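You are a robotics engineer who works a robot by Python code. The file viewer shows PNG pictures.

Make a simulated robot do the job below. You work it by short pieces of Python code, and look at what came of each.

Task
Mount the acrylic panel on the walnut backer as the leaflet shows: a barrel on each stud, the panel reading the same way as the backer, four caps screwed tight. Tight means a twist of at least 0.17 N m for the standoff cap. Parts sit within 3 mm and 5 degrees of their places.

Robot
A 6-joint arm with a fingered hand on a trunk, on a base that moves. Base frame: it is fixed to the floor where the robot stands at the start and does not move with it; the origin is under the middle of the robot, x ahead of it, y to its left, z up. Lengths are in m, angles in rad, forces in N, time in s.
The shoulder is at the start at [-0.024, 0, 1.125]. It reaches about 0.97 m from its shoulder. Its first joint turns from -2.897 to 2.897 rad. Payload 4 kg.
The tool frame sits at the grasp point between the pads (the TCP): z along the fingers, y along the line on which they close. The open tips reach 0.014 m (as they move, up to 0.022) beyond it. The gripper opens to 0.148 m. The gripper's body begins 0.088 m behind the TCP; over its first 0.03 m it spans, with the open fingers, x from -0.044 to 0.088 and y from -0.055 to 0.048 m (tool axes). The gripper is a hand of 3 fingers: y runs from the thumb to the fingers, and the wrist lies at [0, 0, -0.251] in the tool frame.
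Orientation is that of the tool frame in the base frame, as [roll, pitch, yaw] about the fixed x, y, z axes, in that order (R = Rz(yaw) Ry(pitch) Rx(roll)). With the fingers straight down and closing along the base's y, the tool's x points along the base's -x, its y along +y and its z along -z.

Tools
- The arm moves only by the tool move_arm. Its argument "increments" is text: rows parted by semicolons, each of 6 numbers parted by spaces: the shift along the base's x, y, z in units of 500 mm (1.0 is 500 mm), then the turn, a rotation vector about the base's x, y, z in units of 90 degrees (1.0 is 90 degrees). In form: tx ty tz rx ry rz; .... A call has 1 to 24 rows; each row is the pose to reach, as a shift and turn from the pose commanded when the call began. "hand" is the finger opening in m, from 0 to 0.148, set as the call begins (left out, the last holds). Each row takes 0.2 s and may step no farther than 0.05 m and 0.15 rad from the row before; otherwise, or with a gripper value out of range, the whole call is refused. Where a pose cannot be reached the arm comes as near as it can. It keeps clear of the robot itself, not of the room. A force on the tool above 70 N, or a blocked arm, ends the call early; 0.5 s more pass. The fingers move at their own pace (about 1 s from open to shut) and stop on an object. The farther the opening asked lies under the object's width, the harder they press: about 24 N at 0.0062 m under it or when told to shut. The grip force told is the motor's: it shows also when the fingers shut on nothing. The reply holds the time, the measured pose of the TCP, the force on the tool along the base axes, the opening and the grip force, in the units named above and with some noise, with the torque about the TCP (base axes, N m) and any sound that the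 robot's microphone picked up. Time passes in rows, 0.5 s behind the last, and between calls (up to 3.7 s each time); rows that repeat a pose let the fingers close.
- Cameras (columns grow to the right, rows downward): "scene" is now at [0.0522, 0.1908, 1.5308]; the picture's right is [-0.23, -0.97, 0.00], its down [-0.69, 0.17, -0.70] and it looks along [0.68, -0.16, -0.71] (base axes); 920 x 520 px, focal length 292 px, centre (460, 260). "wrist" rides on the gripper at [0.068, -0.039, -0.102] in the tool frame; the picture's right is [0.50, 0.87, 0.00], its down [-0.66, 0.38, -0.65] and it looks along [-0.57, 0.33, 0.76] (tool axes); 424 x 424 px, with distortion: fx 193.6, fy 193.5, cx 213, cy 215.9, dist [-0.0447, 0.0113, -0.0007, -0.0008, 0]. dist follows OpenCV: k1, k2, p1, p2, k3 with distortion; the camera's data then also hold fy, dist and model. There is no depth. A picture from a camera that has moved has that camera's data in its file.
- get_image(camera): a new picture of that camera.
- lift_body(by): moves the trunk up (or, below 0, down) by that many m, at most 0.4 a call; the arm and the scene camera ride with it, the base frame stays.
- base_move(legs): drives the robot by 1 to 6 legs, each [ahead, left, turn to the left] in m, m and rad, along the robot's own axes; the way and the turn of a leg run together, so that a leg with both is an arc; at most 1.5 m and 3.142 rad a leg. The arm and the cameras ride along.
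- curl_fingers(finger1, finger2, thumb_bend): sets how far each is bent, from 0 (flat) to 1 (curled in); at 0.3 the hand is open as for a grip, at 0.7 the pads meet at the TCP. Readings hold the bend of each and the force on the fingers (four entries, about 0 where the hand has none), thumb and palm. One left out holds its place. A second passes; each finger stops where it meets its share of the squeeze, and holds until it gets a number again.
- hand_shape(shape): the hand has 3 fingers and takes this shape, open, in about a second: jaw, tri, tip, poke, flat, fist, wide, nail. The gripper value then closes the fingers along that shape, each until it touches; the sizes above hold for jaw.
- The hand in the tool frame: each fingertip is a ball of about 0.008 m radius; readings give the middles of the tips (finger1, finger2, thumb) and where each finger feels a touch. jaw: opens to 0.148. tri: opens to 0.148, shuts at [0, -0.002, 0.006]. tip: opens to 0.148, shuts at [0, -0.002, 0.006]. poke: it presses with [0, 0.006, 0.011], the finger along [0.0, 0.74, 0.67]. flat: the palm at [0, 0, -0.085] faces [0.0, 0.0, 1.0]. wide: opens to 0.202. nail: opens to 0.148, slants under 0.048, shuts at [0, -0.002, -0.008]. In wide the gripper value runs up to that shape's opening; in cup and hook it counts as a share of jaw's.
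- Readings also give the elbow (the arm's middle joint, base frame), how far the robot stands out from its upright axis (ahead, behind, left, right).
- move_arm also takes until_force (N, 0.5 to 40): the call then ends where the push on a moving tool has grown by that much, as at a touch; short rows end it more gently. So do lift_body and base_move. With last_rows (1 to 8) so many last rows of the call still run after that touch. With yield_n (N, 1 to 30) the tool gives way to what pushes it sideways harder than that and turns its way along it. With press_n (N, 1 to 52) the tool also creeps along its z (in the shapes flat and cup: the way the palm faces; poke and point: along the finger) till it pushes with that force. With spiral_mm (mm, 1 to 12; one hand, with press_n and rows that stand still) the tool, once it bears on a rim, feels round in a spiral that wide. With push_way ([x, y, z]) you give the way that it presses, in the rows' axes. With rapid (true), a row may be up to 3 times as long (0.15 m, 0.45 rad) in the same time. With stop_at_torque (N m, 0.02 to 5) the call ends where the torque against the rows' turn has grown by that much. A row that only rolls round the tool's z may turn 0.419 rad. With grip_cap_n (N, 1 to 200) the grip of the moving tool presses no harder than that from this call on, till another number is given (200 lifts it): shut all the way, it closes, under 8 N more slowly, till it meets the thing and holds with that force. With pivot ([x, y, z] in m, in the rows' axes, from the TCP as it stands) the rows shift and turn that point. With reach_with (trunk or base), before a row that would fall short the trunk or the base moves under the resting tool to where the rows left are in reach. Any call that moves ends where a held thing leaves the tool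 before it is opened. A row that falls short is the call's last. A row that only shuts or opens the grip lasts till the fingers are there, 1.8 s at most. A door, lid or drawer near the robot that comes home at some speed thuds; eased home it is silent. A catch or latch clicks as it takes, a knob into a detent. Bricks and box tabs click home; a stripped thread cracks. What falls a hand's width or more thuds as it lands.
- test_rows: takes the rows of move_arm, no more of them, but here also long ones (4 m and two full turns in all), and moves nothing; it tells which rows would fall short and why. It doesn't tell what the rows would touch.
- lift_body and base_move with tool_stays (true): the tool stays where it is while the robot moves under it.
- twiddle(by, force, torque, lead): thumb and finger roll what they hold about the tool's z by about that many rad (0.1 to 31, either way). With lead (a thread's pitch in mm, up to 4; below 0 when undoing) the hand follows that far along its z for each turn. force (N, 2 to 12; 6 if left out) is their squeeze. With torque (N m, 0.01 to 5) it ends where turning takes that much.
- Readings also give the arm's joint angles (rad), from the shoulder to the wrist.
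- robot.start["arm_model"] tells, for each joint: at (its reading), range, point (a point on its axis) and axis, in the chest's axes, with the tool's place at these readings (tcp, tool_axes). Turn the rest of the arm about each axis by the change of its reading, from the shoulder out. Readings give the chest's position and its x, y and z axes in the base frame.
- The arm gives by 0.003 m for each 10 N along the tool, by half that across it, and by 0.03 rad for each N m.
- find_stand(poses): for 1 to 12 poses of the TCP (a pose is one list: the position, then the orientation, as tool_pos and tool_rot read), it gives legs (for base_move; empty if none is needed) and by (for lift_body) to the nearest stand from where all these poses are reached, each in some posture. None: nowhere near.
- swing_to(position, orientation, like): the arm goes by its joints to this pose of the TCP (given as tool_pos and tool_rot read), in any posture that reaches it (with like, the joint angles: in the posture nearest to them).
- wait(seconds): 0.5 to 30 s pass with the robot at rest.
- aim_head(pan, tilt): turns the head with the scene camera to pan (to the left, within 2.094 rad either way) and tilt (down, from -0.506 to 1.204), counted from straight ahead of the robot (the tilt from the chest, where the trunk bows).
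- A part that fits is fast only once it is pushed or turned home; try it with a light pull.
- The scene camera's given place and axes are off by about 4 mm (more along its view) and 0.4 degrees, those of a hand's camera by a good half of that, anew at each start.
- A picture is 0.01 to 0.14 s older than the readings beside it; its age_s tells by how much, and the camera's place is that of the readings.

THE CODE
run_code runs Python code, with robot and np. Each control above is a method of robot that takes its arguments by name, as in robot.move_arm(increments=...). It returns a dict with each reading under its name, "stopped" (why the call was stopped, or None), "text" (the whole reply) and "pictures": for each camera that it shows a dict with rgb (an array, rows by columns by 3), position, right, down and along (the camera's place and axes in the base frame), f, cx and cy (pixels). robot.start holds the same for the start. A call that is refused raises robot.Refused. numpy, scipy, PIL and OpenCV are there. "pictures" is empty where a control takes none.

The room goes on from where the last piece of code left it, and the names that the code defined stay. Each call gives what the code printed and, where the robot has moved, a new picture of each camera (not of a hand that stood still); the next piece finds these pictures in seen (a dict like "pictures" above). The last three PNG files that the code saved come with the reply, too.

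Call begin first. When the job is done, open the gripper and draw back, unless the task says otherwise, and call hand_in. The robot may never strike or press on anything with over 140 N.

Request:
begin()

```text
The code runs in /workdir/runs/start0.
t: 0.0
tool_pos: [0.2977, 0.175, 1.1567]
tool_rot: [-3.14, 0.001, -3.141]
wrist_force: [1.0, 0.4, 0.3]
wrist_torque: [0.01, 0.04, 0.02]
finger_gap: 0.1477
gripper_force: 0.0
shape: jaw
bend: [0.3, 0.3, 0.3]
finger forces: [0.0, 0.0, 0.0, 0.0, 0.0, 0.0]
fingertips: [[0.0713, 0.0407, 0.0066], [-0.0707, 0.0418, 0.0053], [-0.0003, -0.0814, 0.0059]]
joint angles: [-0.557, -0.131, 0.0, 1.969, -0.075, 1.192, -0.99]
elbow: [0.0159, -0.0072, 1.5011]
trunk travel left (down, up): [-0.275, 0.042]
robot x, y, heading: [0.0032, 0.0013, -0.0]
stands out: [0.38, 0.278, 0.351, 0.26]
chest position: [-0.0539, 0.0007, 1.1298]
chest axes: [[0.9912, 0.0, -0.1322], [0.0, 1.0, 0.0], [0.1322, 0.0, 0.9912]]
head pan, tilt: [-0.236, 0.796]
at 0 s; pictures: scene, wrist
```

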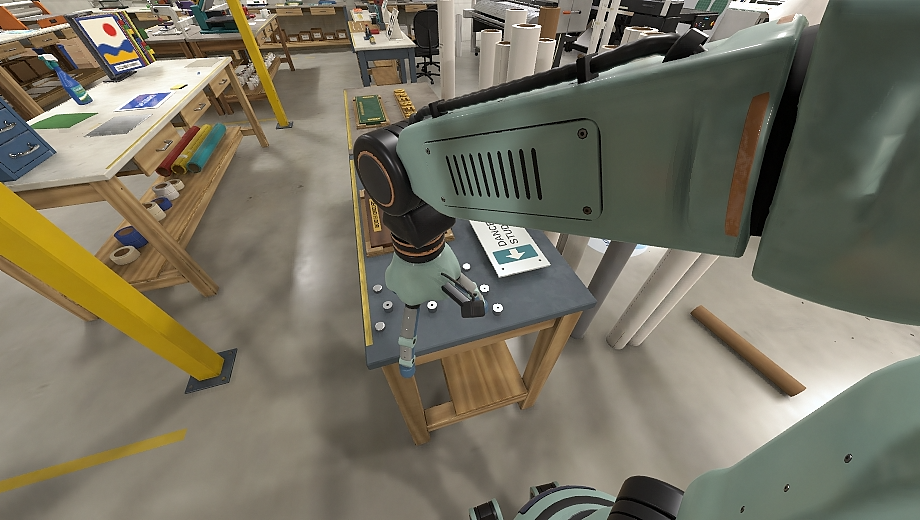

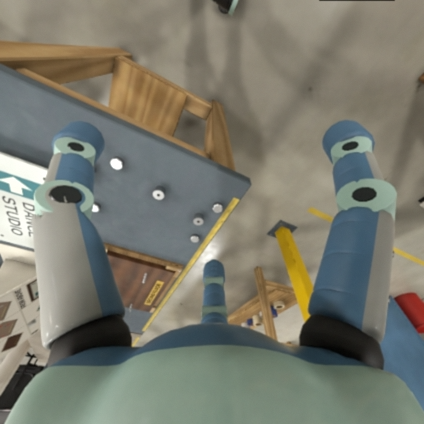

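```python
import json
s=robot.start
for k,v in s.items():
    if k!='pictures': print(k, v)
for k,p in s['pictures'].items():
    print(k,{a:(b if a!='rgb' else b.shape) for a,b in p.items()})
from PIL import Image
Image.fromarray(s['pictures']['scene']['rgb']).crop((300,60,640,400)).resize((1360,1360),Image.LANCZOS).save('a.png')
print([m for m in dir(robot) if not m.startswith('_')])
```

```text
stopped None
text t: 0.0
tool_pos: [0.2977, 0.175, 1.1567]
tool_rot: [-3.14, 0.001, -3.141]
wrist_force: [1.0, 0.4, 0.3]
wrist_torque: [0.01, 0.04, 0.02]
finger_gap: 0.1477
gripper_force: 0.0
shape: jaw
bend: [0.3, 0.3, 0.3]
finger forces: [0.0, 0.0, 0.0, 0.0, 0.0, 0.0]
fingertips: [[0.0713, 0.0407, 0.0066], [-0.0707, 0.0418, 0.0053], [-0.0003, -0.0814, 0.0059]]
joint angles: [-0.557, -0.131, 0.0, 1.969, -0.075, 1.192, -0.99]
elbow: [0.0159, -0.0072, 1.5011]
trunk travel left (down, up): [-0.275, 0.042]
robot x, y, heading: [0.0032, 0.0013, -0.0]
stands out: [0.38, 0.278, 0.351, 0.26]
chest position: [-0.0539, 0.0007, 1.1298]
chest axes: [[0.9912, 0.0, -0.1322], [0.0, 1.0, 0.0], [0.1322, 0.0, 0.9912]]
head pan, tilt: [-0.236, 0.796]
t 0.0
tool_pos [0.2977, 0.175, 1.1567]
tool_rot [-3.14, 0.001, -3.141]
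wrist_force [1.0, 0.4, 0.3]
wrist_torque [0.01, 0.04, 0.02]
finger_gap 0.1477
gripper_force 0.0
shape jaw
bend [0.3, 0.3, 0.3]
finger forces [0.0, 0.0, 0.0, 0.0, 0.0, 0.0]
fingertips [[0.0713, 0.0407, 0.0066], [-0.0707, 0.0418, 0.0053], [-0.0003, -0.0814, 0.0059]]
joint angles [-0.557, -0.131, 0.0, 1.969, -0.075, 1.192, -0.99]
elbow [0.0159, -0.0072, 1.5011]
trunk travel left (down, up) [-0.275, 0.042]
robot x, y, heading [0.0032, 0.0013, -0.0]
stands out [0.38, 0.278, 0.351, 0.26]
chest position [-0.0539, 0.0007, 1.1298]
chest axes [[0.9912, 0.0, -0.1322], [0.0, 1.0, 0.0], [0.1322, 0.0, 0.9912]]
head pan, tilt [-0.236, 0.796]
arm_model {'at': [-0.55746, -0.13107, 0.0, 1.96821, -0.0754, 1.19258, -0.98943], 'range': [[-2.86234, 2.86234], [-1.46608, 2.05949], [0.0, 0.0], [0.03491, 2.56563], [-2.86234, 2.86234], [-2.00713, 2.00713], [-3.00197, 3.00197]], 'point': [[0.03, 0.0, -0.1675], [0.03, 0.0, 0.0], [0.0175, -0.0078, 0.1114], [0.0205, -0.0059, 0.3762], [0.1195, 0.0558, 0.3837], [0.3119, 0.1757, 0.3218], [0.3212, 0.1757, 0.2525]], 'axis': [[0.0, 0.0, -1.0], [-0.529, 0.8486, 0.0], [0.0, 0.0, 0.0], [-0.529, 0.8486, 0.0], [0.8187, 0.5103, -0.2633], [-0.5443, 0.8357, -0.0727], [0.1323, 0.0, -0.9912]], 'slides': [False, False, False, False, False, False, False], 'tcp': [0.3451, 0.1757, 0.0734], 'tool_axes': [[-0.9912, 0.0001, -0.1323], [0.0001, 1.0, 0.0], [0.1323, 0.0, -0.9912]]}
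scene {'position': array([0.0522, 0.1908, 1.5308]), 'right': array([-0.2336, -0.9723,  0.    ]), 'down': array([-0.695 ,  0.167 , -0.6994]), 'along': array([ 0.68  , -0.1634, -0.7148]), 'f': 291.5, 'cx': 460.0, 'cy': 260.0, 'age_s': 0.025, 'rgb': (520, 920, 3)}
wrist {'position': array([0.2293, 0.1363, 1.2575]), 'right': array([-4.986e-01,  8.668e-01,  4.000e-04]), 'down': array([0.656 , 0.3771, 0.6539]), 'along': array([ 0.5667,  0.3264, -0.7566]), 'f': 193.6, 'cx': 213.0, 'cy': 215.9, 'fy': 193.5, 'dist': array([-0.0447,  0.0113, -0.0007, -0.0008,  0.    ]), 'model': 'radial', 'age_s': 0.016, 'rgb': (424, 424, 3)}
['Refused', 'start']
at 0 s; pictures: a.png
```

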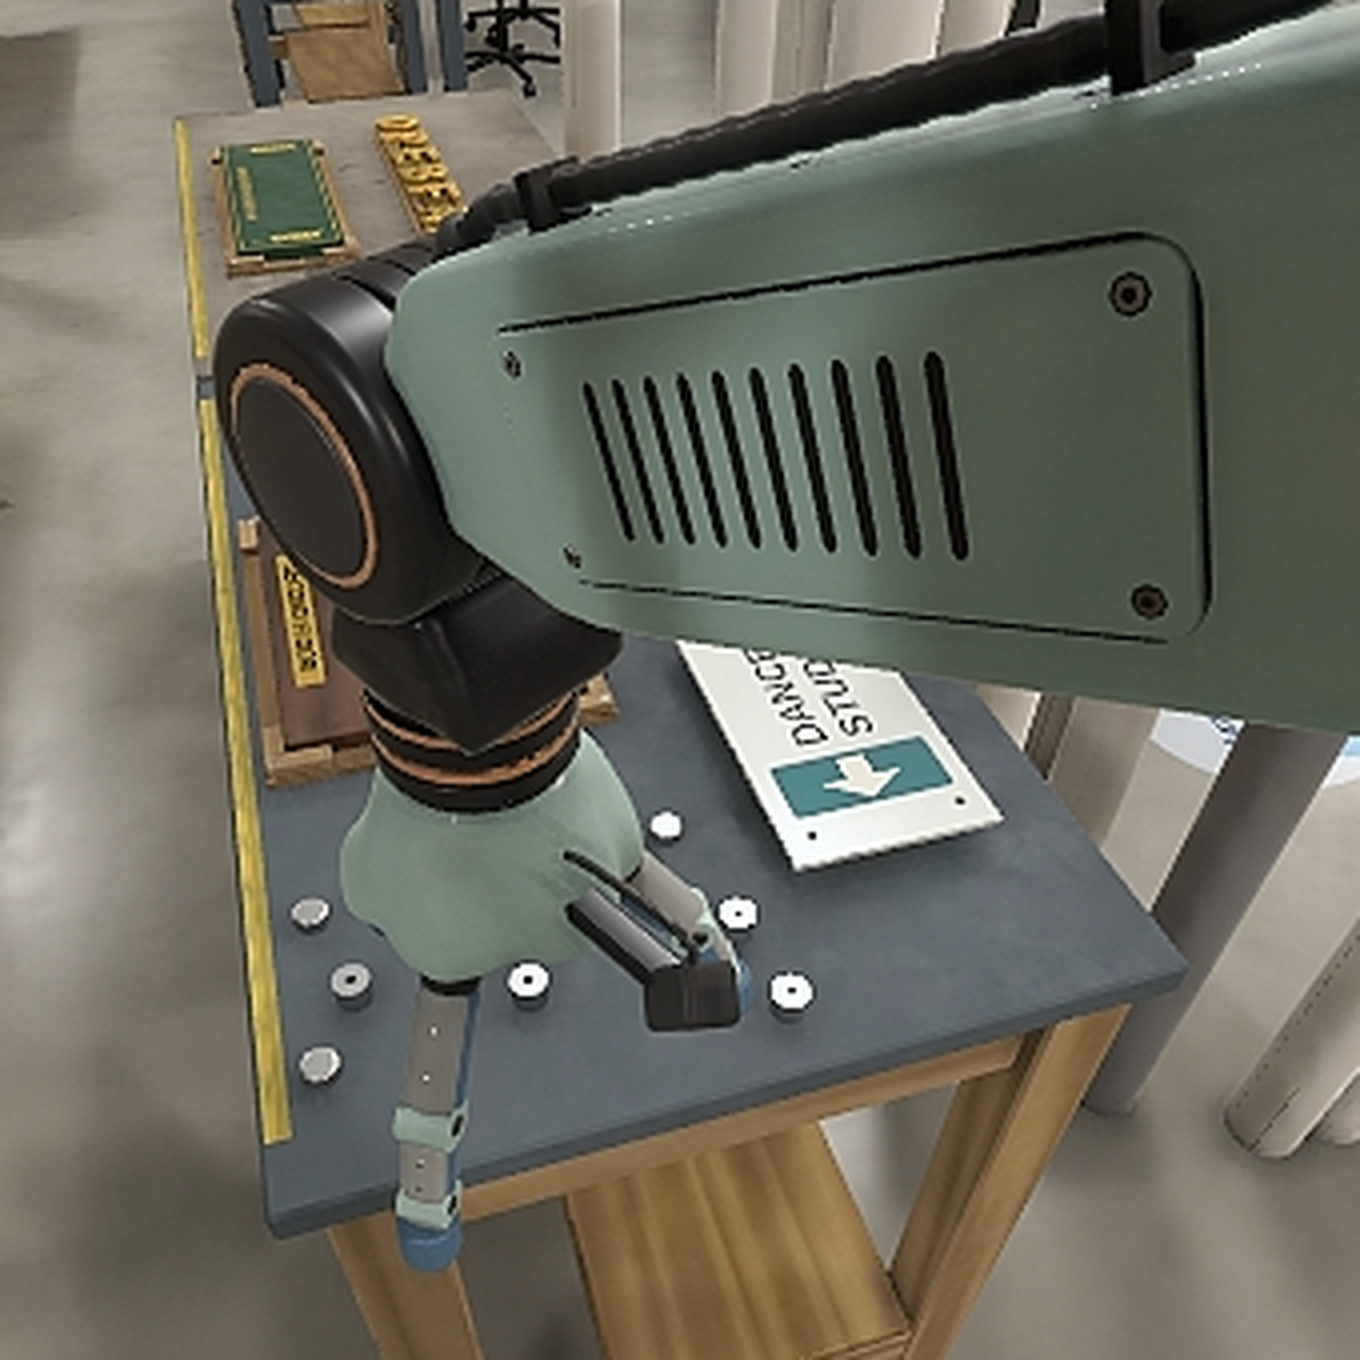

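```python
import cv2
from scipy.spatial.transform import Rotation as Rot
from PIL import Image, ImageDraw
def ray(p,u,v):
    if 'dist' in p:
        K=np.array([[p['f'],0,p['cx']],[0,p['fy'],p['cy']],[0,0,1.]])
        xy=cv2.undistortPointsIter(np.array([[[u,v]]],float),K,np.array(p['dist'],float),None,None,(3,100,1e-9))[0,0]
    else:
        xy=np.array([(u-p['cx'])/p['f'],(v-p['cy'])/p['f']])
    d=np.array(p['along'])+xy[0]*np.array(p['right'])+xy[1]*np.array(p['down'])
    return np.array(p['position']),d/np.linalg.norm(d)
def onz(p,u,v,z):
    o,d=ray(p,u,v); return o+d*(z-o[2])/d[2]
def proj(p,X):
    X=np.atleast_2d(X)-p['position']
    c=np.stack([X@p['right'],X@p['down'],X@p['along']],1)
    x=c[:,0]/c[:,2];y=c[:,1]/c[:,2]
    if 'dist' in p:
        k1,k2,p1,p2,k3=p['dist']; r2=x*x+y*y; g=1+k1*r2+k2*r2**2+k3*r2**3
        x,y=x*g+2*p1*x*y+p2*(r2+2*x*x), y*g+p1*(r2+2*y*y)+2*p2*x*y
    return np.stack([p['cx']+p['f']*x,p['cy']+p.get('fy',p['f'])*y],1)
def tri(obs):
    A=np.zeros((3,3));b=np.zeros(3)
    for p,u,v in obs:
        o,d=ray(p,u,v);M=np.eye(3)-np.outer(d,d);A+=M;b+=M@o
    X=np.linalg.solve(A,b)
    return X,[np.round(proj(p,X)[0]-[u,v],1).tolist() for p,u,v in obs]
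def crop(p,box,sc,name):
    im=Image.fromarray(p['rgb']).crop(box); im=im.resize((int(im.width*sc),int(im.height*sc)),Image.BICUBIC); im.save(name); return im
S=s['pictures']['scene'];W=s['pictures']['wrist']
print(tri([(S,432,305),(W,159,194)]))
print(tri([(S,380,326),(W,218,208)]))
print(tri([(S,367,364),(W,251,180)]))
print(tri([(S,377.5,288),(W,195,238)]))
print(robot.test_rows(increments="0 0.5 0 0 0 0"))
print(robot.test_rows(increments="0 -0.9 0 0 0 0"))
```

```text
(array([0.5355874 , 0.15541475, 0.85852871]), [[-0.1, 0.9], [-0.6, 0.8]])
(array([0.48201196, 0.29479501, 0.88655119]), [[0.2, 1.0], [-0.4, 1.0]])
(array([0.38804759, 0.32716011, 0.87527576]), [[1.8, 3.1], [-0.3, 3.6]])
(array([0.62149418, 0.29921924, 0.87203753]), [[-0.2, 0.9], [-0.6, 0.6]])
{'stopped': None, 'text': 'every row is in reach\nfingertips at the last pose, as now bent (base frame): [[0.227, 0.467, 1.151], [0.369, 0.467, 1.151], [0.298, 0.344, 1.151]]', 'every row is in reach': '', 'fingertips at the last pose, as now bent (base frame)': [[0.227, 0.467, 1.151], [0.369, 0.467, 1.151], [0.298, 0.344, 1.151]], 'pictures': {}}
{'stopped': None, 'text': 'every row is in reach\nfingertips at the last pose, as now bent (base frame): [[0.227, -0.233, 1.151], [0.369, -0.233, 1.151], [0.298, -0.356, 1.151]]', 'every row is in reach': '', 'fingertips at the last pose, as now bent (base frame)': [[0.227, -0.233, 1.151], [0.369, -0.233, 1.151], [0.298, -0.356, 1.151]], 'pictures': {}}
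at 0 s; pictures: scene, wrist
```

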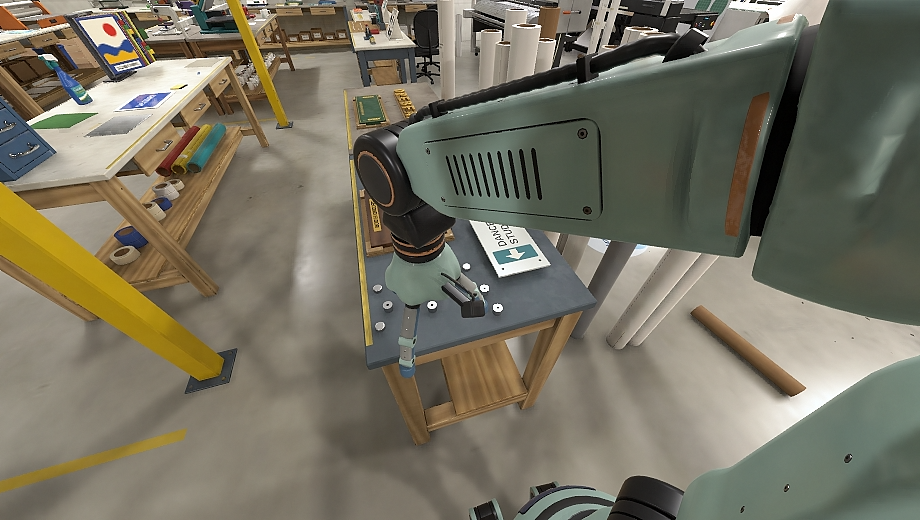

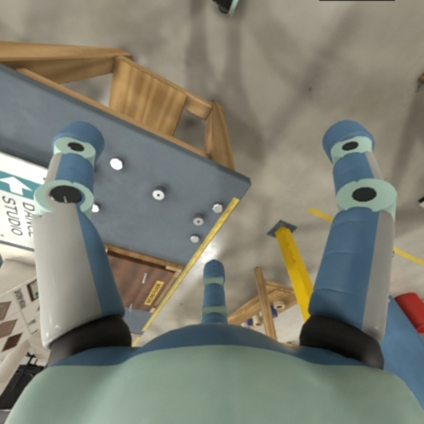

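```python
last=dict(s)
LOG=[]
def upd(r):
    global last
    if 'tool_pos' in r: last=r
    return r
def pose(r=None):
    r=r or last
    return np.array(r['tool_pos'],float),Rot.from_euler('xyz',r['tool_rot'])
def rows_txt(rows):
    return "; ".join(" ".join("%.6f"%x for x in list(np.array(d)/0.5)+list(np.array(w)/(np.pi/2))) for d,w in rows)
def brief(r):
    ks=['t','tool_pos','tool_rot','wrist_force','wrist_torque','finger_gap','gripper_force','stopped']
    print({k:r.get(k) for k in ks})
    extra=[l for l in r['text'].split('\n') if l.split(':')[0] not in ('t','tool_pos','tool_rot','wrist_force','wrist_torque','finger_gap','gripper_force','shape','bend','finger forces','fingertips','joint angles','elbow','trunk travel left (down, up)','robot x, y, heading','stands out','chest position','chest axes','head pan, tilt')]
    if extra: print('  ',extra)
def rel(d=(0,0,0),w=(0,0,0),step=0.035,astep=0.12,hold=0,n=None,q=False,**kw):
    d=np.array(d,float);w=np.array(w,float)
    if n is None: n=max(1,int(np.ceil(max(np.linalg.norm(d)/step,np.linalg.norm(w)/astep))))
    k=int(np.ceil(n/(24-hold))); m=int(np.ceil(n/k))
    for j in range(k):
        rows=[(d/k*(i+1)/m,w/k*(i+1)/m) for i in range(m)]
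        if j==k-1: rows+= [rows[-1]]*hold
        r=upd(robot.move_arm(increments=rows_txt(rows),**kw))
        if r['stopped']: break
    if not q or r['stopped']: brief(r)
    return r
def goto(p=None,R=None,**kw):
    p0,R0=pose()
    d=np.zeros(3) if p is None else np.array(p)-p0
    w=np.zeros(3) if R is None else (R*R0.inv()).as_rotvec()
    return rel(d,w,**kw)
def down(yaw):  # yaw = direction of tool x in base
    return Rot.from_euler('xyz',[np.pi,0,yaw])
def pic(c):
    r=robot.get_image(camera=c)
    return r['pictures'][c]
r=goto([0.30,-0.25,1.2])
print(r['text'])
```

```text
{'t': 3.1, 'tool_pos': [0.3009, -0.2507, 1.2024], 'tool_rot': [3.139, 0.001, 3.142], 'wrist_force': [-0.1, 0.6, -0.4], 'wrist_torque': [0.0, -0.01, 0.0], 'finger_gap': 0.1477, 'gripper_force': 0.0, 'stopped': None}
   ["joints allow a turn about the tool's z of: [5.236, -0.698]"]
t: 3.1
tool_pos: [0.3009, -0.2507, 1.2024]
tool_rot: [3.139, 0.001, 3.142]
wrist_force: [-0.1, 0.6, -0.4]
wrist_torque: [0.0, -0.01, 0.0]
finger_gap: 0.1477
gripper_force: 0.0
shape: jaw
bend: [0.3, 0.3, 0.3]
finger forces: [0.0, 0.1, 0.0, 0.0, 0.1, 0.1]
fingertips: [[0.0713, 0.0407, 0.0066], [-0.0707, 0.0418, 0.0053], [-0.0003, -0.0814, 0.0059]]
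joint angles: [0.735, -0.028, 0.0, 1.731, 0.094, 1.342, -2.323]
elbow: [0.0467, -0.0161, 1.496]
joints allow a turn about the tool's z of: [5.236, -0.698]
trunk travel left (down, up): [-0.275, 0.042]
robot x, y, heading: [0.0032, 0.0013, -0.0]
stands out: [0.383, 0.278, 0.351, 0.341]
chest position: [-0.0538, 0.0006, 1.1298]
chest axes: [[0.9912, 0.0, -0.1322], [0.0, 1.0, 0.0], [0.1322, 0.0, 0.9912]]
head pan, tilt: [-0.236, 0.796]
at 3 s; pictures: scene, wrist
```

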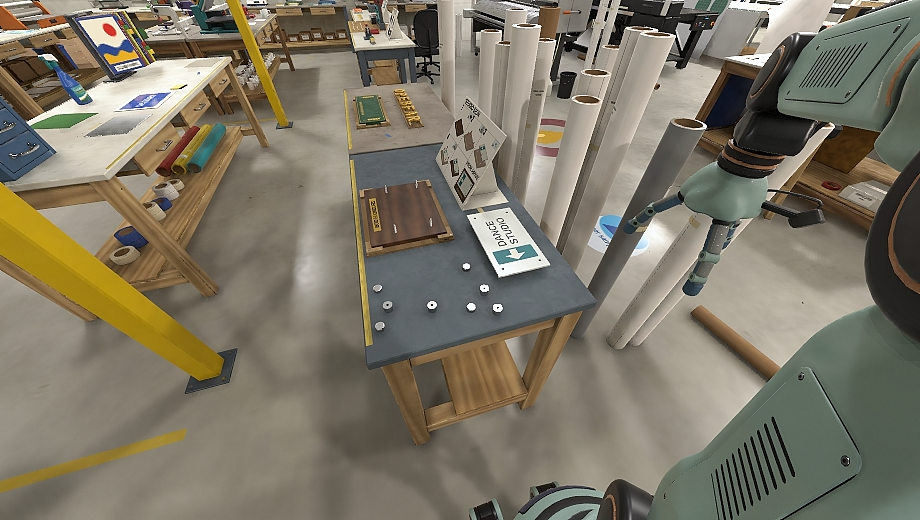

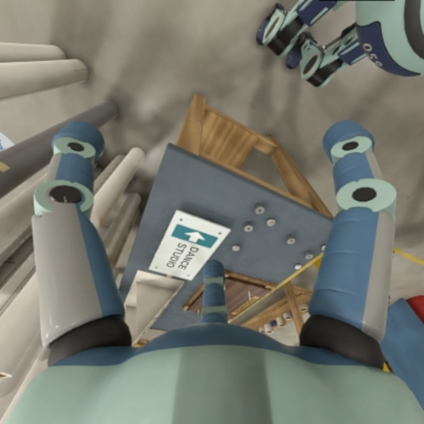

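```python
S1=seen['scene'];W1=seen['wrist']
crop(S1,(335,85,615,385),5,'a.png')
for n,(u,v) in dict(c1=(367,364),c2=(597,300),c3=(349,153),b1=(366,256),b2=(454,238),b3=(428,180),b4=(360,191),p1=(500,277),p2=(550,264),p3=(511,208),p4=(467,215),l1=(465,208),l2=(508,201)).items():
    print(n,onz(S1,u,v,0.85).round(3))
print(tri([(S1,597,300),(W1,169,144)]))
print(tri([(S1,550,264),(W1,176,210)]))
print(tri([(S1,500,277),(W1,229,229)]))
print(tri([(S1,498,308),(W1,260,210)]))
print(tri([(S1,466,267),(W1,236,248)]))
```

```text
c1 [0.41  0.336 0.85 ]
c2 [ 0.451 -0.311  0.85 ]
c3 [1.574 0.407 0.85 ]
b1 [0.791 0.334 0.85 ]
b2 [0.81 0.03 0.85]
b3 [1.219 0.057 0.85 ]
b4 [1.198 0.353 0.85 ]
p1 [ 0.599 -0.068  0.85 ]
p2 [ 0.615 -0.243  0.85 ]
p3 [ 0.933 -0.228  0.85 ]
p4 [ 0.929 -0.048  0.85 ]
l1 [ 0.975 -0.051  0.85 ]
l2 [ 0.981 -0.234  0.85 ]
(array([ 0.42743661, -0.2916227 ,  0.8750937 ]), [[1.5, 2.6], [-0.8, 3.5]])
(array([ 0.56942294, -0.20952715,  0.90050798]), [[0.2, 0.9], [-0.4, 0.9]])
(array([ 0.55567106, -0.04770585,  0.90221941]), [[0.1, 0.5], [-0.2, 0.5]])
(array([ 0.45853049, -0.00990982,  0.89600359]), [[0.3, 0.9], [-0.3, 0.9]])
(array([0.63283568, 0.03245669, 0.88440835]), [[0.0, 0.3], [-0.1, 0.3]])
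at 3 s; pictures: a.png
```

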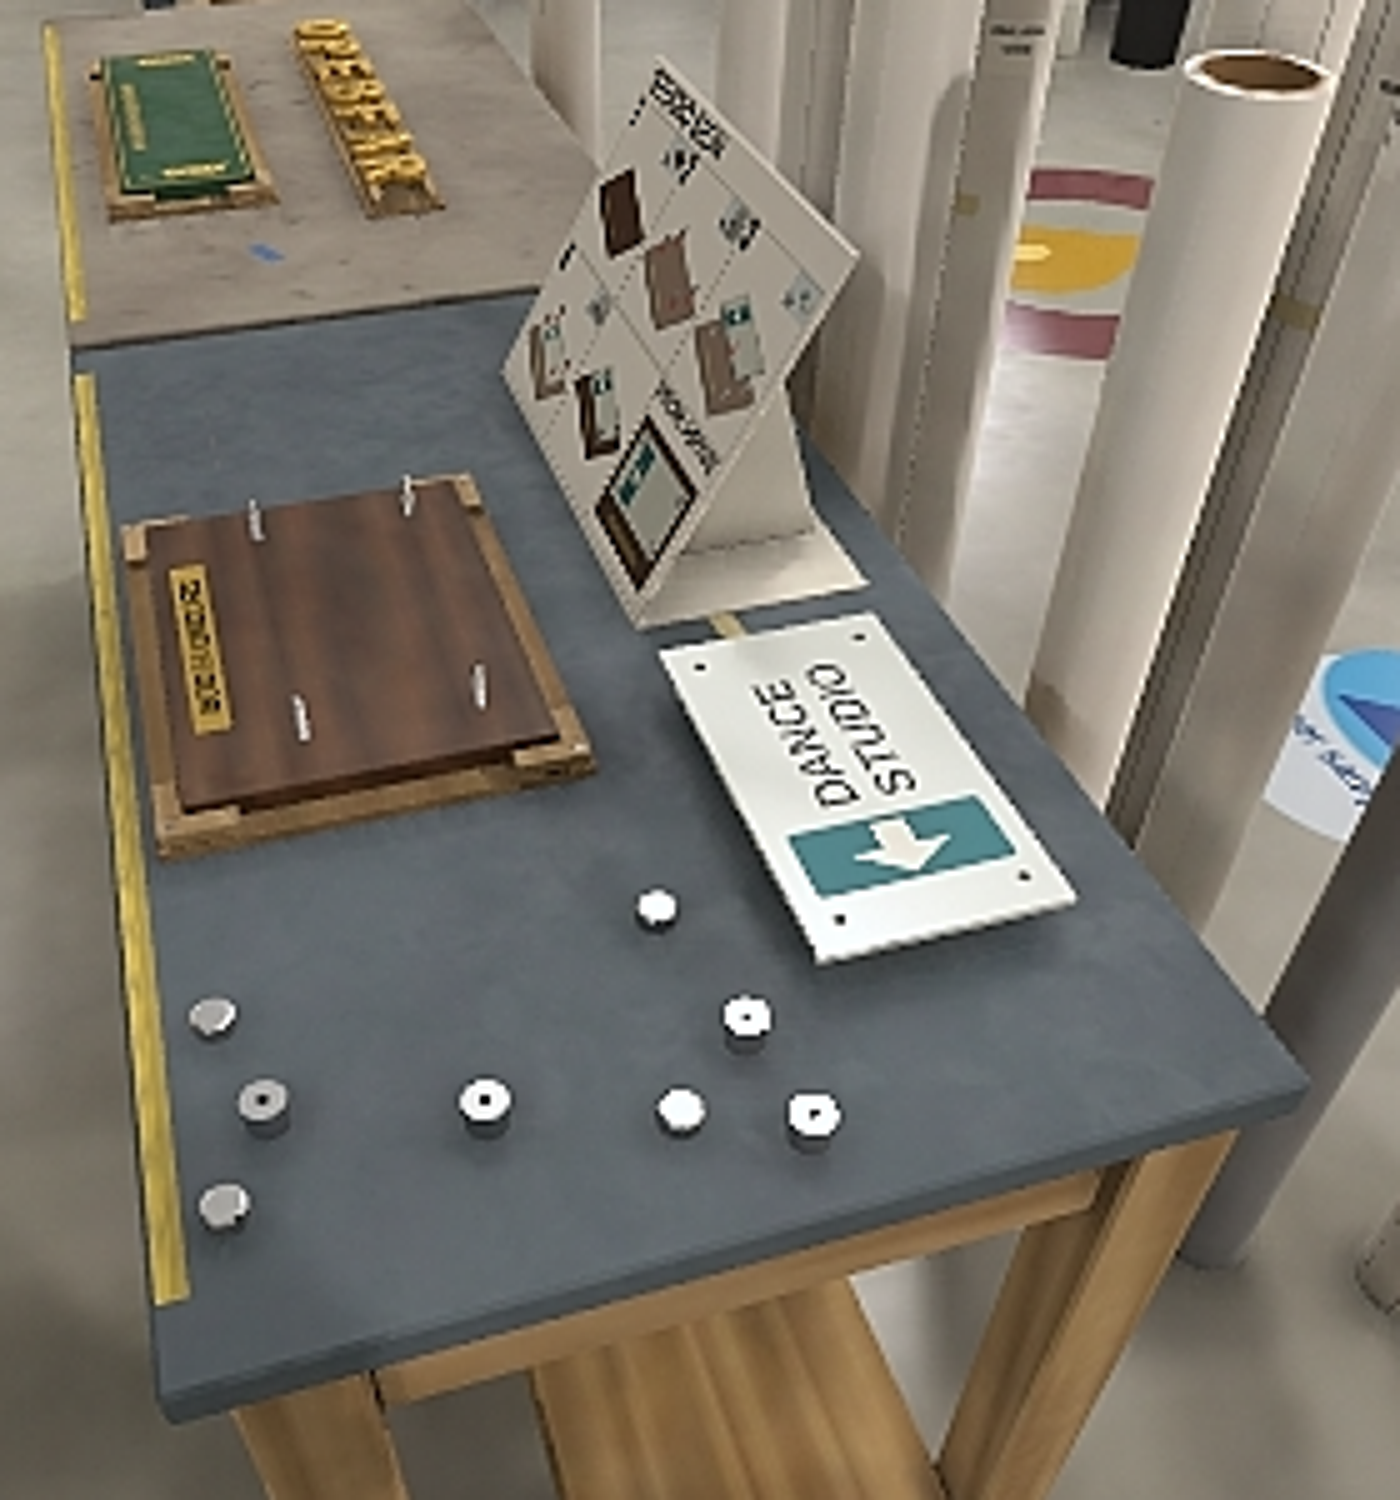

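```python
for n,(u,v) in dict(post1=(237,349),post2=(229,382),post3=(186,392),leg=(212,296),leg2=(267,147),post_b=(285,127),tleg=(422,444),tleg2=(525,408),legl=(90,322)).items():
    print(n,onz(S1,u,v,0.0).round(3))
r=upd(robot.aim_head(pan=0.9,tilt=0.95)); brief(r)
S2=pic('scene'); Image.fromarray(S2['rgb']).save('a.png')
r=upd(robot.aim_head(pan=1.9,tilt=0.95)); brief(r)
S3=pic('scene'); Image.fromarray(S3['rgb']).save('b.png')
```

```text
post1 [1.118 1.232 0.   ]
post2 [ 0.925  1.22  -0.   ]
post3 [0.92  1.417 0.   ]
leg [1.567 1.499 0.   ]
leg2 [ 3.861  1.625 -0.   ]
post_b [4.452 1.522 0.   ]
tleg [0.412 0.282 0.   ]
tleg2 [ 0.446 -0.232  0.   ]
legl [1.521 2.152 0.   ]
{'t': 4.9, 'tool_pos': [0.3001, -0.2499, 1.2013], 'tool_rot': [3.141, 0.0, -3.141], 'wrist_force': [-0.5, -0.1, 0.1], 'wrist_torque': [-0.02, -0.01, 0.02], 'finger_gap': 0.1477, 'gripper_force': 0.0, 'stopped': None}
{'t': 6.5, 'tool_pos': [0.3001, -0.2499, 1.2013], 'tool_rot': [3.141, 0.0, -3.141], 'wrist_force': [-0.2, 0.5, 0.0], 'wrist_torque': [-0.03, 0.01, -0.02], 'finger_gap': 0.1477, 'gripper_force': 0.1, 'stopped': None}
at 7 s; pictures: scene, wrist, a.png, b.png
```

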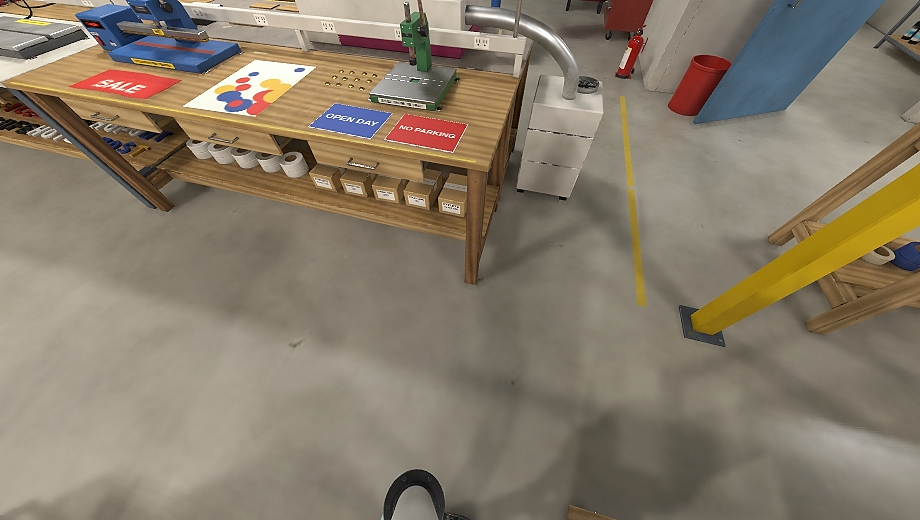

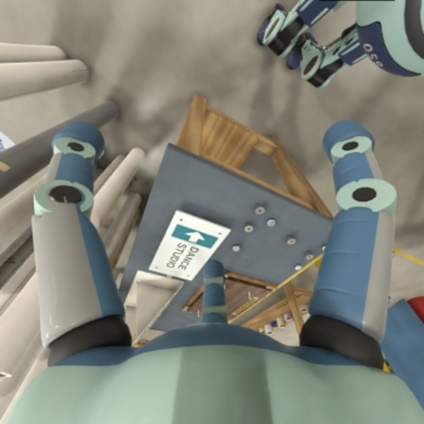

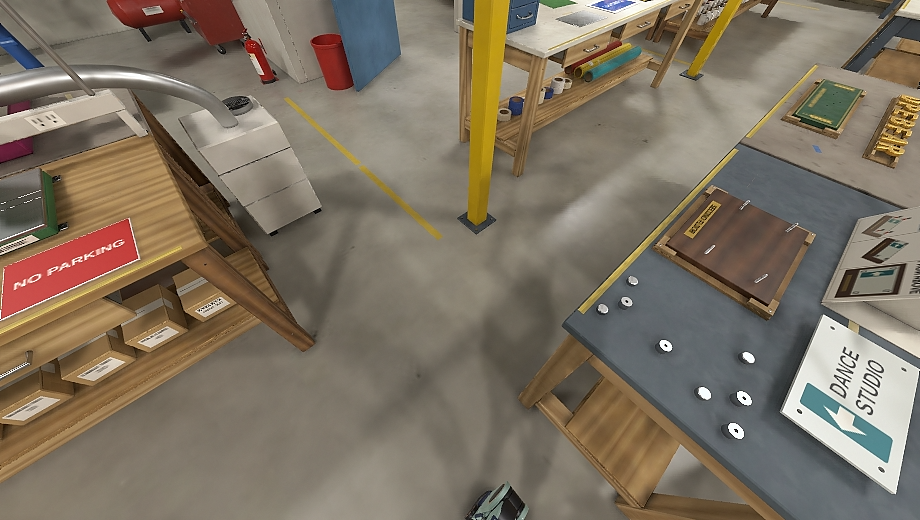

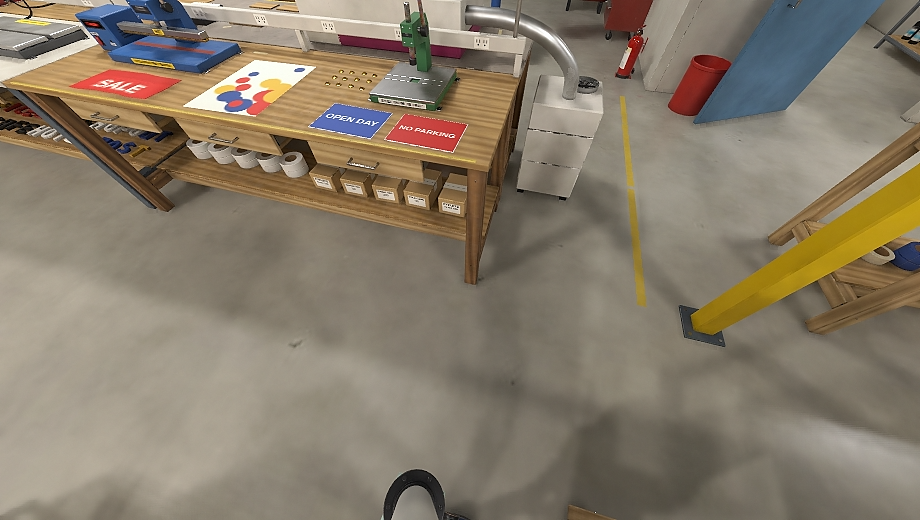

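```python
print(onz(S3,472,283,0), onz(S3,165,211,0), tri([(S3,490,168),(S2,208,246)]), onz(S3,490,168,0.9))
r=upd(robot.aim_head(pan=0.0,tilt=0.9))
r=upd(robot.base_move(legs=[[0,0.70,0],[0,0,-1.5708]])); print(r['text'])
```

```text
[-0.27895333  1.16866532  0.        ] [-2.57793184  1.02655861  0.        ] (array([-0.2383777 ,  1.16453101,  0.83754764]), [[-0.3, 1.6], [-1.5, -1.6]]) [-0.22273189  1.09207153  0.9       ]
t: 19.0
tool_pos: [-0.244, 0.3895, 1.2015]
tool_rot: [3.141, 0.0, 1.604]
wrist_force: [0.1, 0.0, -0.5]
wrist_torque: [0.02, -0.03, 0.0]
finger_gap: 0.1477
gripper_force: 0.1
shape: jaw
bend: [0.3, 0.3, 0.3]
finger forces: [0.0, 0.1, 0.0, 0.1, 0.1, 0.1]
fingertips: [[0.0713, 0.0407, 0.0066], [-0.0707, 0.0418, 0.0053], [-0.0003, -0.0814, 0.0059]]
joint angles: [0.731, -0.03, 0.0, 1.735, 0.093, 1.339, -2.32]
elbow: [-0.02, 0.6516, 1.4969]
trunk travel left (down, up): [-0.275, 0.042]
robot x, y, heading: [-0.0044, 0.697, -1.536]
stands out: [0.383, 0.278, 0.335, 0.341]
chest position: [-0.0053, 0.7533, 1.1293]
chest axes: [[0.0326, -0.9907, -0.1322], [0.9995, 0.0329, -0.0001], [0.0044, -0.1322, 0.9912]]
head pan, tilt: [0.0, 0.902]
at 19 s; pictures: scene, wrist
```

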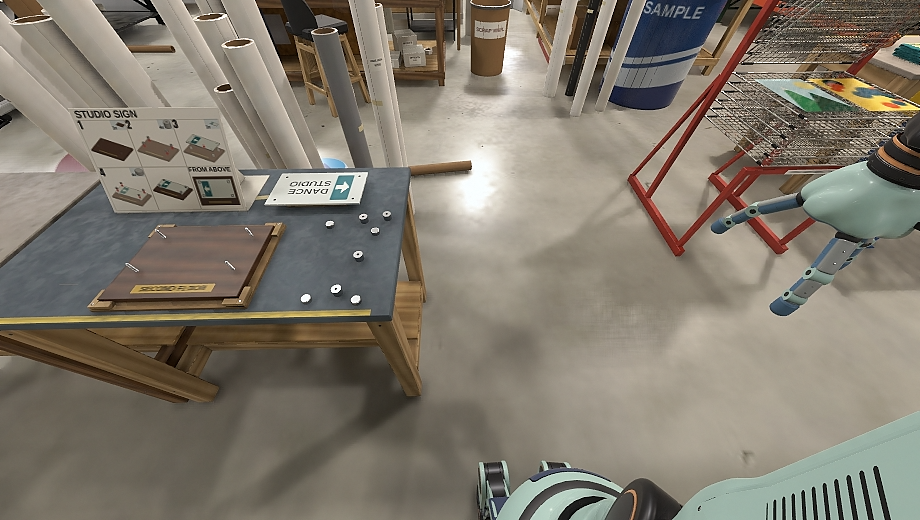

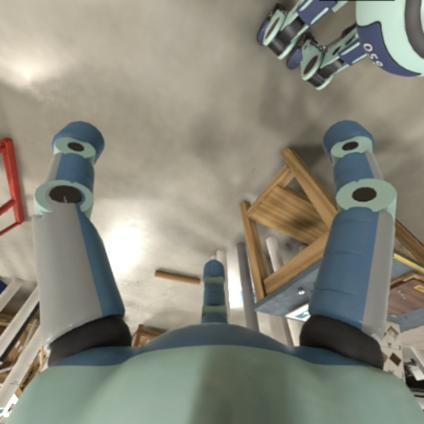

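```python
S4=seen['scene']
print(onz(S4,479,462,0.75),onz(S4,392,317,0.87))
r=upd(robot.base_move(legs=[[0,0,-0.035],[0,0.74,0]])); print(r['text'])
```

```text
[0.16829143 0.6068305  0.75      ] [0.38738856 0.32624259 0.87      ]
t: 26.1
tool_pos: [0.4808, 0.3981, 1.202]
tool_rot: [3.141, 0.0, 1.574]
wrist_force: [0.6, 0.1, 0.1]
wrist_torque: [0.0, 0.03, -0.02]
finger_gap: 0.1477
gripper_force: 0.0
shape: jaw
bend: [0.3, 0.3, 0.3]
finger forces: [0.1, 0.1, 0.0, 0.0, 0.0, 0.1]
fingertips: [[0.0713, 0.0407, 0.0066], [-0.0707, 0.0418, 0.0053], [-0.0003, -0.0814, 0.0059]]
joint angles: [0.731, -0.03, 0.0, 1.735, 0.091, 1.339, -2.318]
elbow: [0.7129, 0.6532, 1.4946]
trunk travel left (down, up): [-0.275, 0.042]
robot x, y, heading: [0.7317, 0.6987, -1.567]
stands out: [0.383, 0.278, 0.335, 0.34]
chest position: [0.7305, 0.7543, 1.1288]
chest axes: [[0.0037, -0.9912, -0.1322], [1.0, 0.0037, -0.0004], [0.0009, -0.1322, 0.9912]]
head pan, tilt: [0.0, 0.902]
at 26 s; pictures: scene, wrist
```

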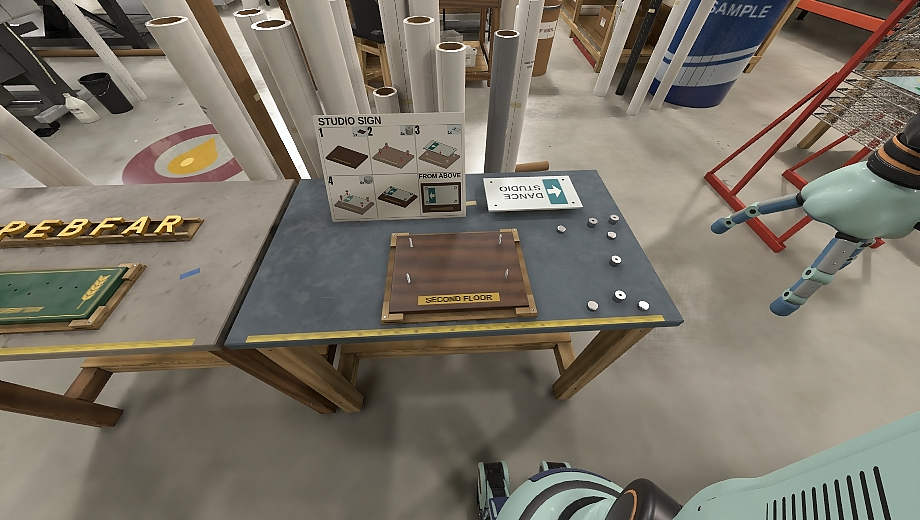

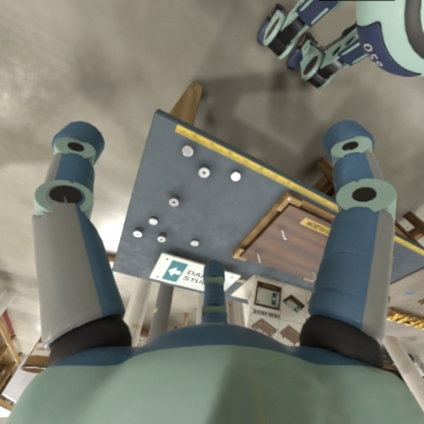

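```python
S5=seen['scene'];W5=seen['wrist']
crop(S5,(305,105,480,228),8,'a.png')
crop(S5,(370,160,690,340),5,'b.png')
```

```text
at 26 s; pictures: a.png, b.png
```

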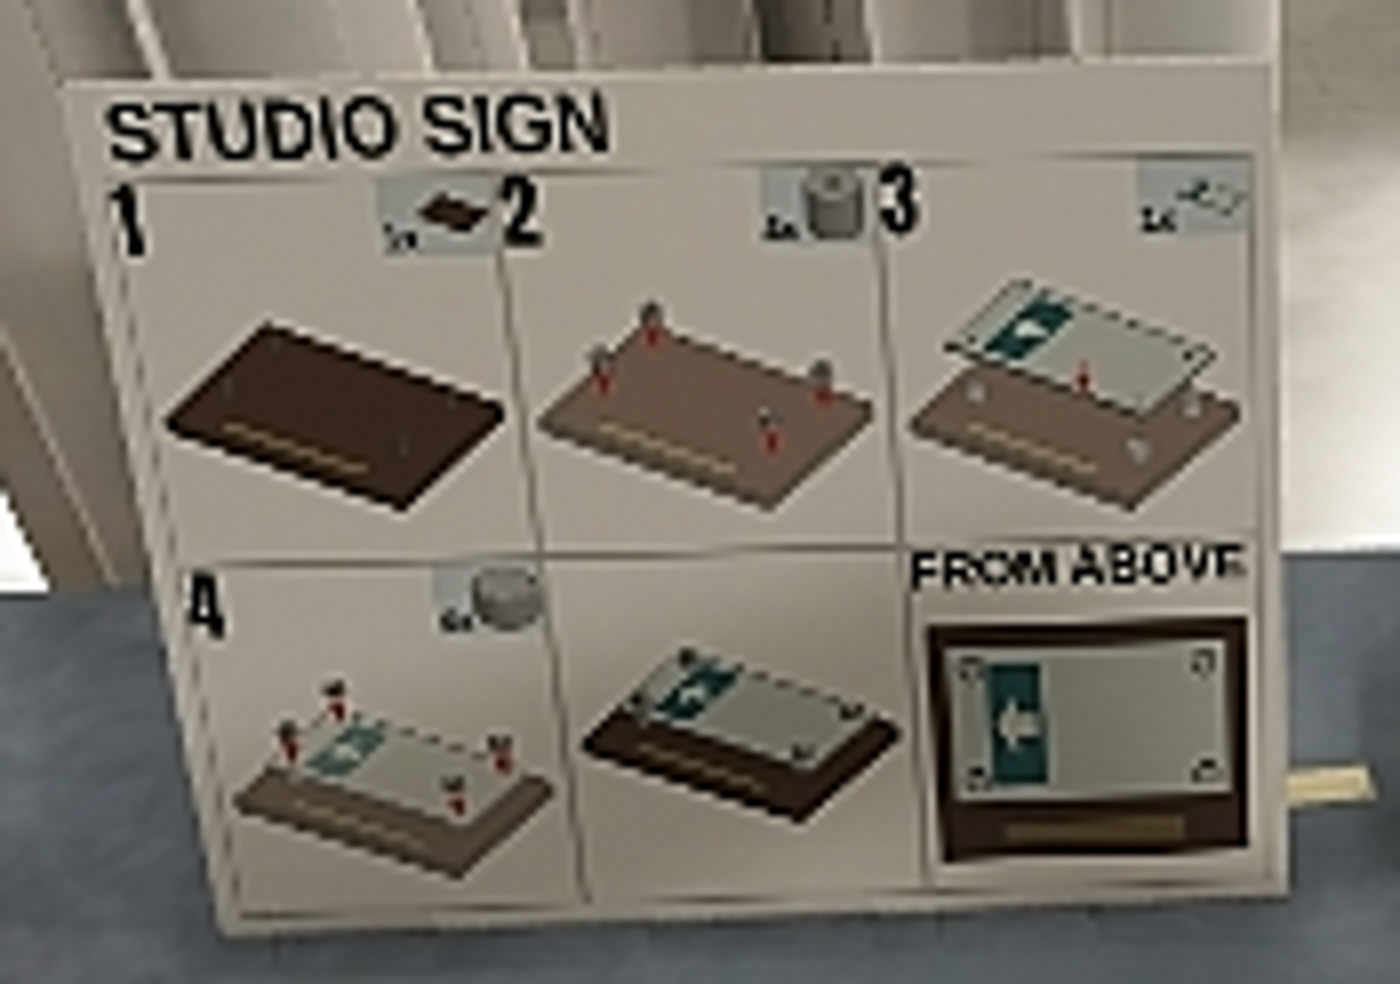

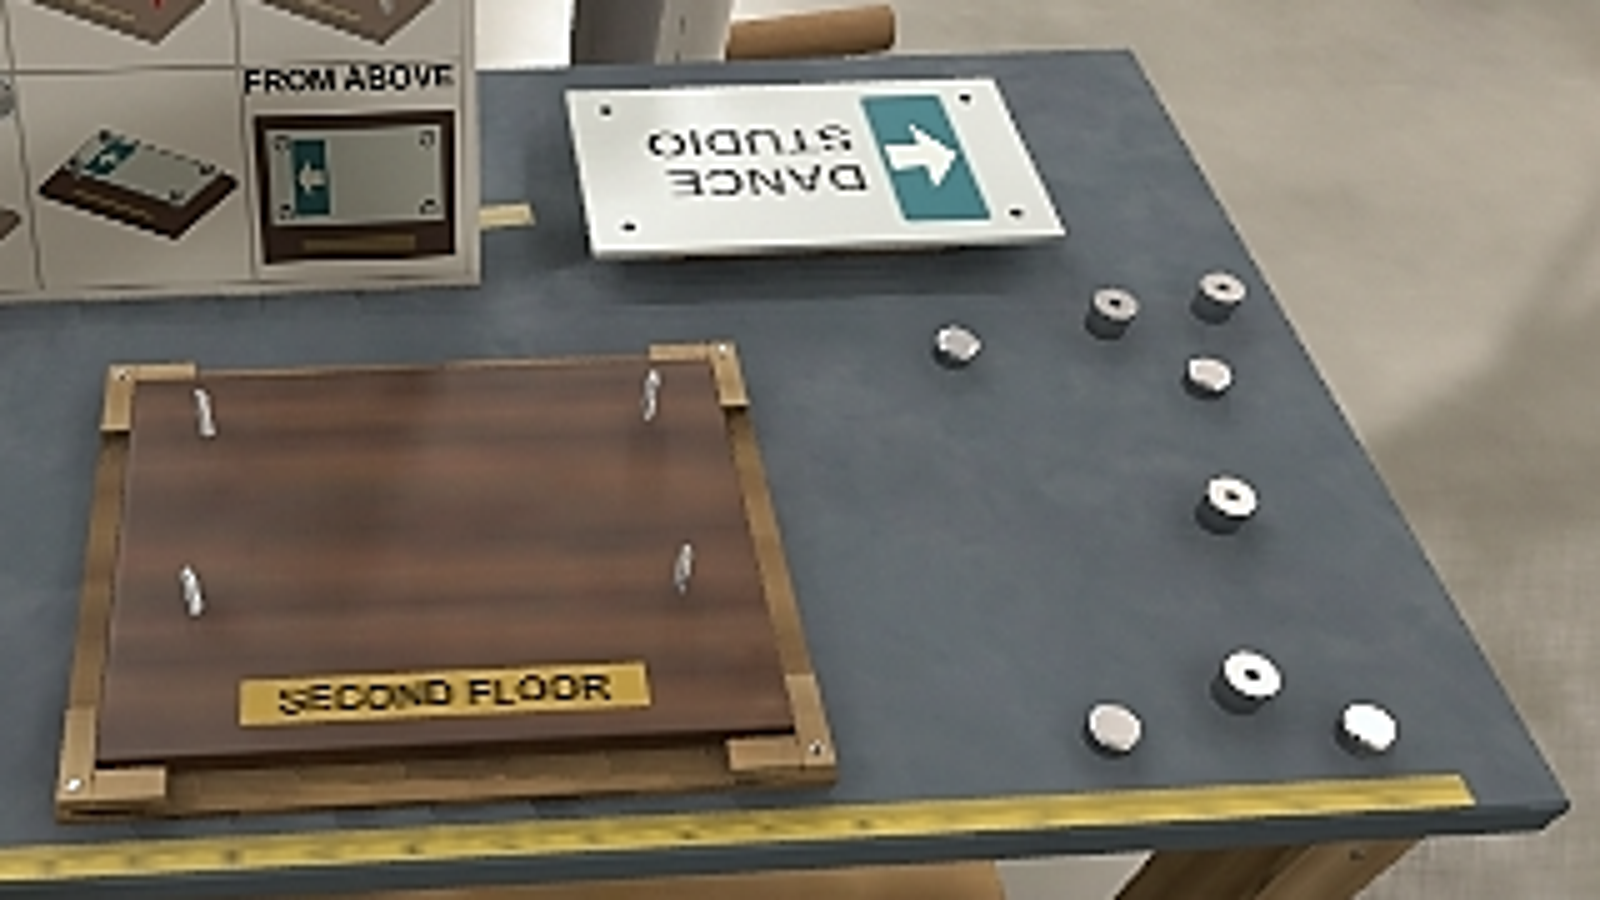

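```python
def A1(x,y): return (335+x/5-0.5,85+y/5-0.5)
def B5(x,y): return (370+x/5-0.5,160+y/5-0.5)
pts=dict(
 pc1=((660,650),(592,250)),pc2=((818,960),(1064,232)),pc3=((1075,897),(993,79)),pc4=((875,613),(566,91)),
 h1=((700,666),(628,227)),h2=((840,918),(1016,213)),h3=((1024,876),(965,98)),h4=((860,637),(605,110)),
 s1=((253,503),(186,569)),s2=((298,698),(686,546)),s3=((479,667),(654,372)),s4=((407,478),(200,391)),
 s1b=((258,538),(197,612)),s2b=((305,738),(682,588)),s3b=((481,705),(649,416)),s4b=((409,513),(208,434)),
 b1=((262,1099),(1252,674)),b2=((485,1099),(1232,496)),b3=((746,1017),(1115,302)),b4=((814,1113),(1222,288)),
 c1=((213,1015),(1115,724)),c2=((224,1205),(1369,723)),c3=((681,1109),(1209,373)),c4=((657,906),(957,341)))
P0={}
for k,(a,b) in pts.items():
    X,e=tri([(S1,*A1(*a)),(S5,*B5(*b))]);P0[k]=X;print(k,X.round(4),e)
for a,b in [('pc1','pc2'),('pc2','pc3'),('pc3','pc4'),('pc4','pc1'),('h1','h2'),('h2','h3'),('s1','s2'),('s2','s3')]: print(a,b,np.linalg.norm(P0[a]-P0[b]).round(4))
for z in (0.9,):
  for yaw in (np.pi/2,-np.pi/2,0,np.pi):
    print(yaw,robot.find_stand(poses=[[0.72,-0.13,0.92,np.pi,0,yaw],[0.93,0.13,0.92,np.pi,0,yaw],[0.47,0.28,0.89,np.pi,0,yaw]])['text'])
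```

```text
pc1 [ 0.8568 -0.0277  0.9114] [[0.4, -0.7], [0.3, 0.9]]
pc2 [ 0.5592 -0.0454  0.9091] [[1.0, -1.4], [0.6, 1.5]]
pc3 [ 0.5686 -0.2065  0.9095] [[0.5, -0.8], [0.2, 0.8]]
pc4 [ 0.8657 -0.1912  0.9096] [[0.4, -0.7], [0.2, 0.8]]
h1 [ 0.833  -0.0501  0.9107] [[0.4, -0.6], [0.3, 0.8]]
h2 [ 0.5852 -0.0663  0.9091] [[0.6, -0.8], [0.3, 0.8]]
h3 [ 0.5923 -0.1851  0.9091] [[0.6, -0.8], [0.2, 0.8]]
h4 [ 0.8402 -0.1703  0.9097] [[0.4, -0.6], [0.2, 0.7]]
s1 [1.0722 0.2366 0.9394] [[0.5, -0.7], [0.5, 1.3]]
s2 [0.8254 0.2218 0.9398] [[0.7, -0.8], [0.6, 1.3]]
s3 [0.8317 0.1027 0.939 ] [[0.6, -0.9], [0.5, 1.2]]
s4 [1.0786 0.1186 0.9406] [[0.4, -0.6], [0.4, 1.0]]
s1b [1.0714 0.2393 0.9082] [[0.3, -0.4], [0.3, 0.7]]
s2b [0.8238 0.2231 0.9068] [[0.6, -0.6], [0.5, 1.0]]
s3b [0.8315 0.1043 0.9062] [[0.4, -0.6], [0.3, 0.8]]
s4b [1.0785 0.1209 0.9092] [[0.3, -0.4], [0.3, 0.7]]
b1 [0.5421 0.2691 0.8985] [[1.1, -1.0], [1.0, 1.3]]
b2 [0.5149 0.1548 0.8979] [[0.9, -0.9], [0.7, 1.1]]
b3 [0.537  0.0037 0.8975] [[0.9, -1.1], [0.5, 1.2]]
b4 [ 0.4666 -0.0118  0.8963] [[0.7, -0.8], [0.4, 0.8]]
c1 [0.6138 0.2933 0.8899] [[1.1, -1.0], [1.0, 1.4]]
c2 [0.4876 0.2923 0.8896] [[1.5, -1.2], [1.3, 1.6]]
c3 [0.4914 0.0533 0.888 ] [[0.9, -1.0], [0.6, 1.0]]
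c4 [0.6372 0.0296 0.8901] [[0.7, -0.9], [0.5, 1.1]]
pc1 pc2 0.2981
pc2 pc3 0.1614
pc3 pc4 0.2975
pc4 pc1 0.1638
h1 h2 0.2483
h2 h3 0.119
s1 s2 0.2473
s2 s3 0.1193
1.5707963267948966 legs: [[0.3, 0.075, 0.0]]
by: -0.1
-1.5707963267948966 legs: [[0.3, 0.075, 0.0]]
by: -0.1
0 legs: [[0.3, 0.075, 0.0]]
by: -0.1
3.141592653589793 legs: [[0.3, 0.075, 0.0]]
by: -0.1
at 26 s; pictures: scene, wrist
```

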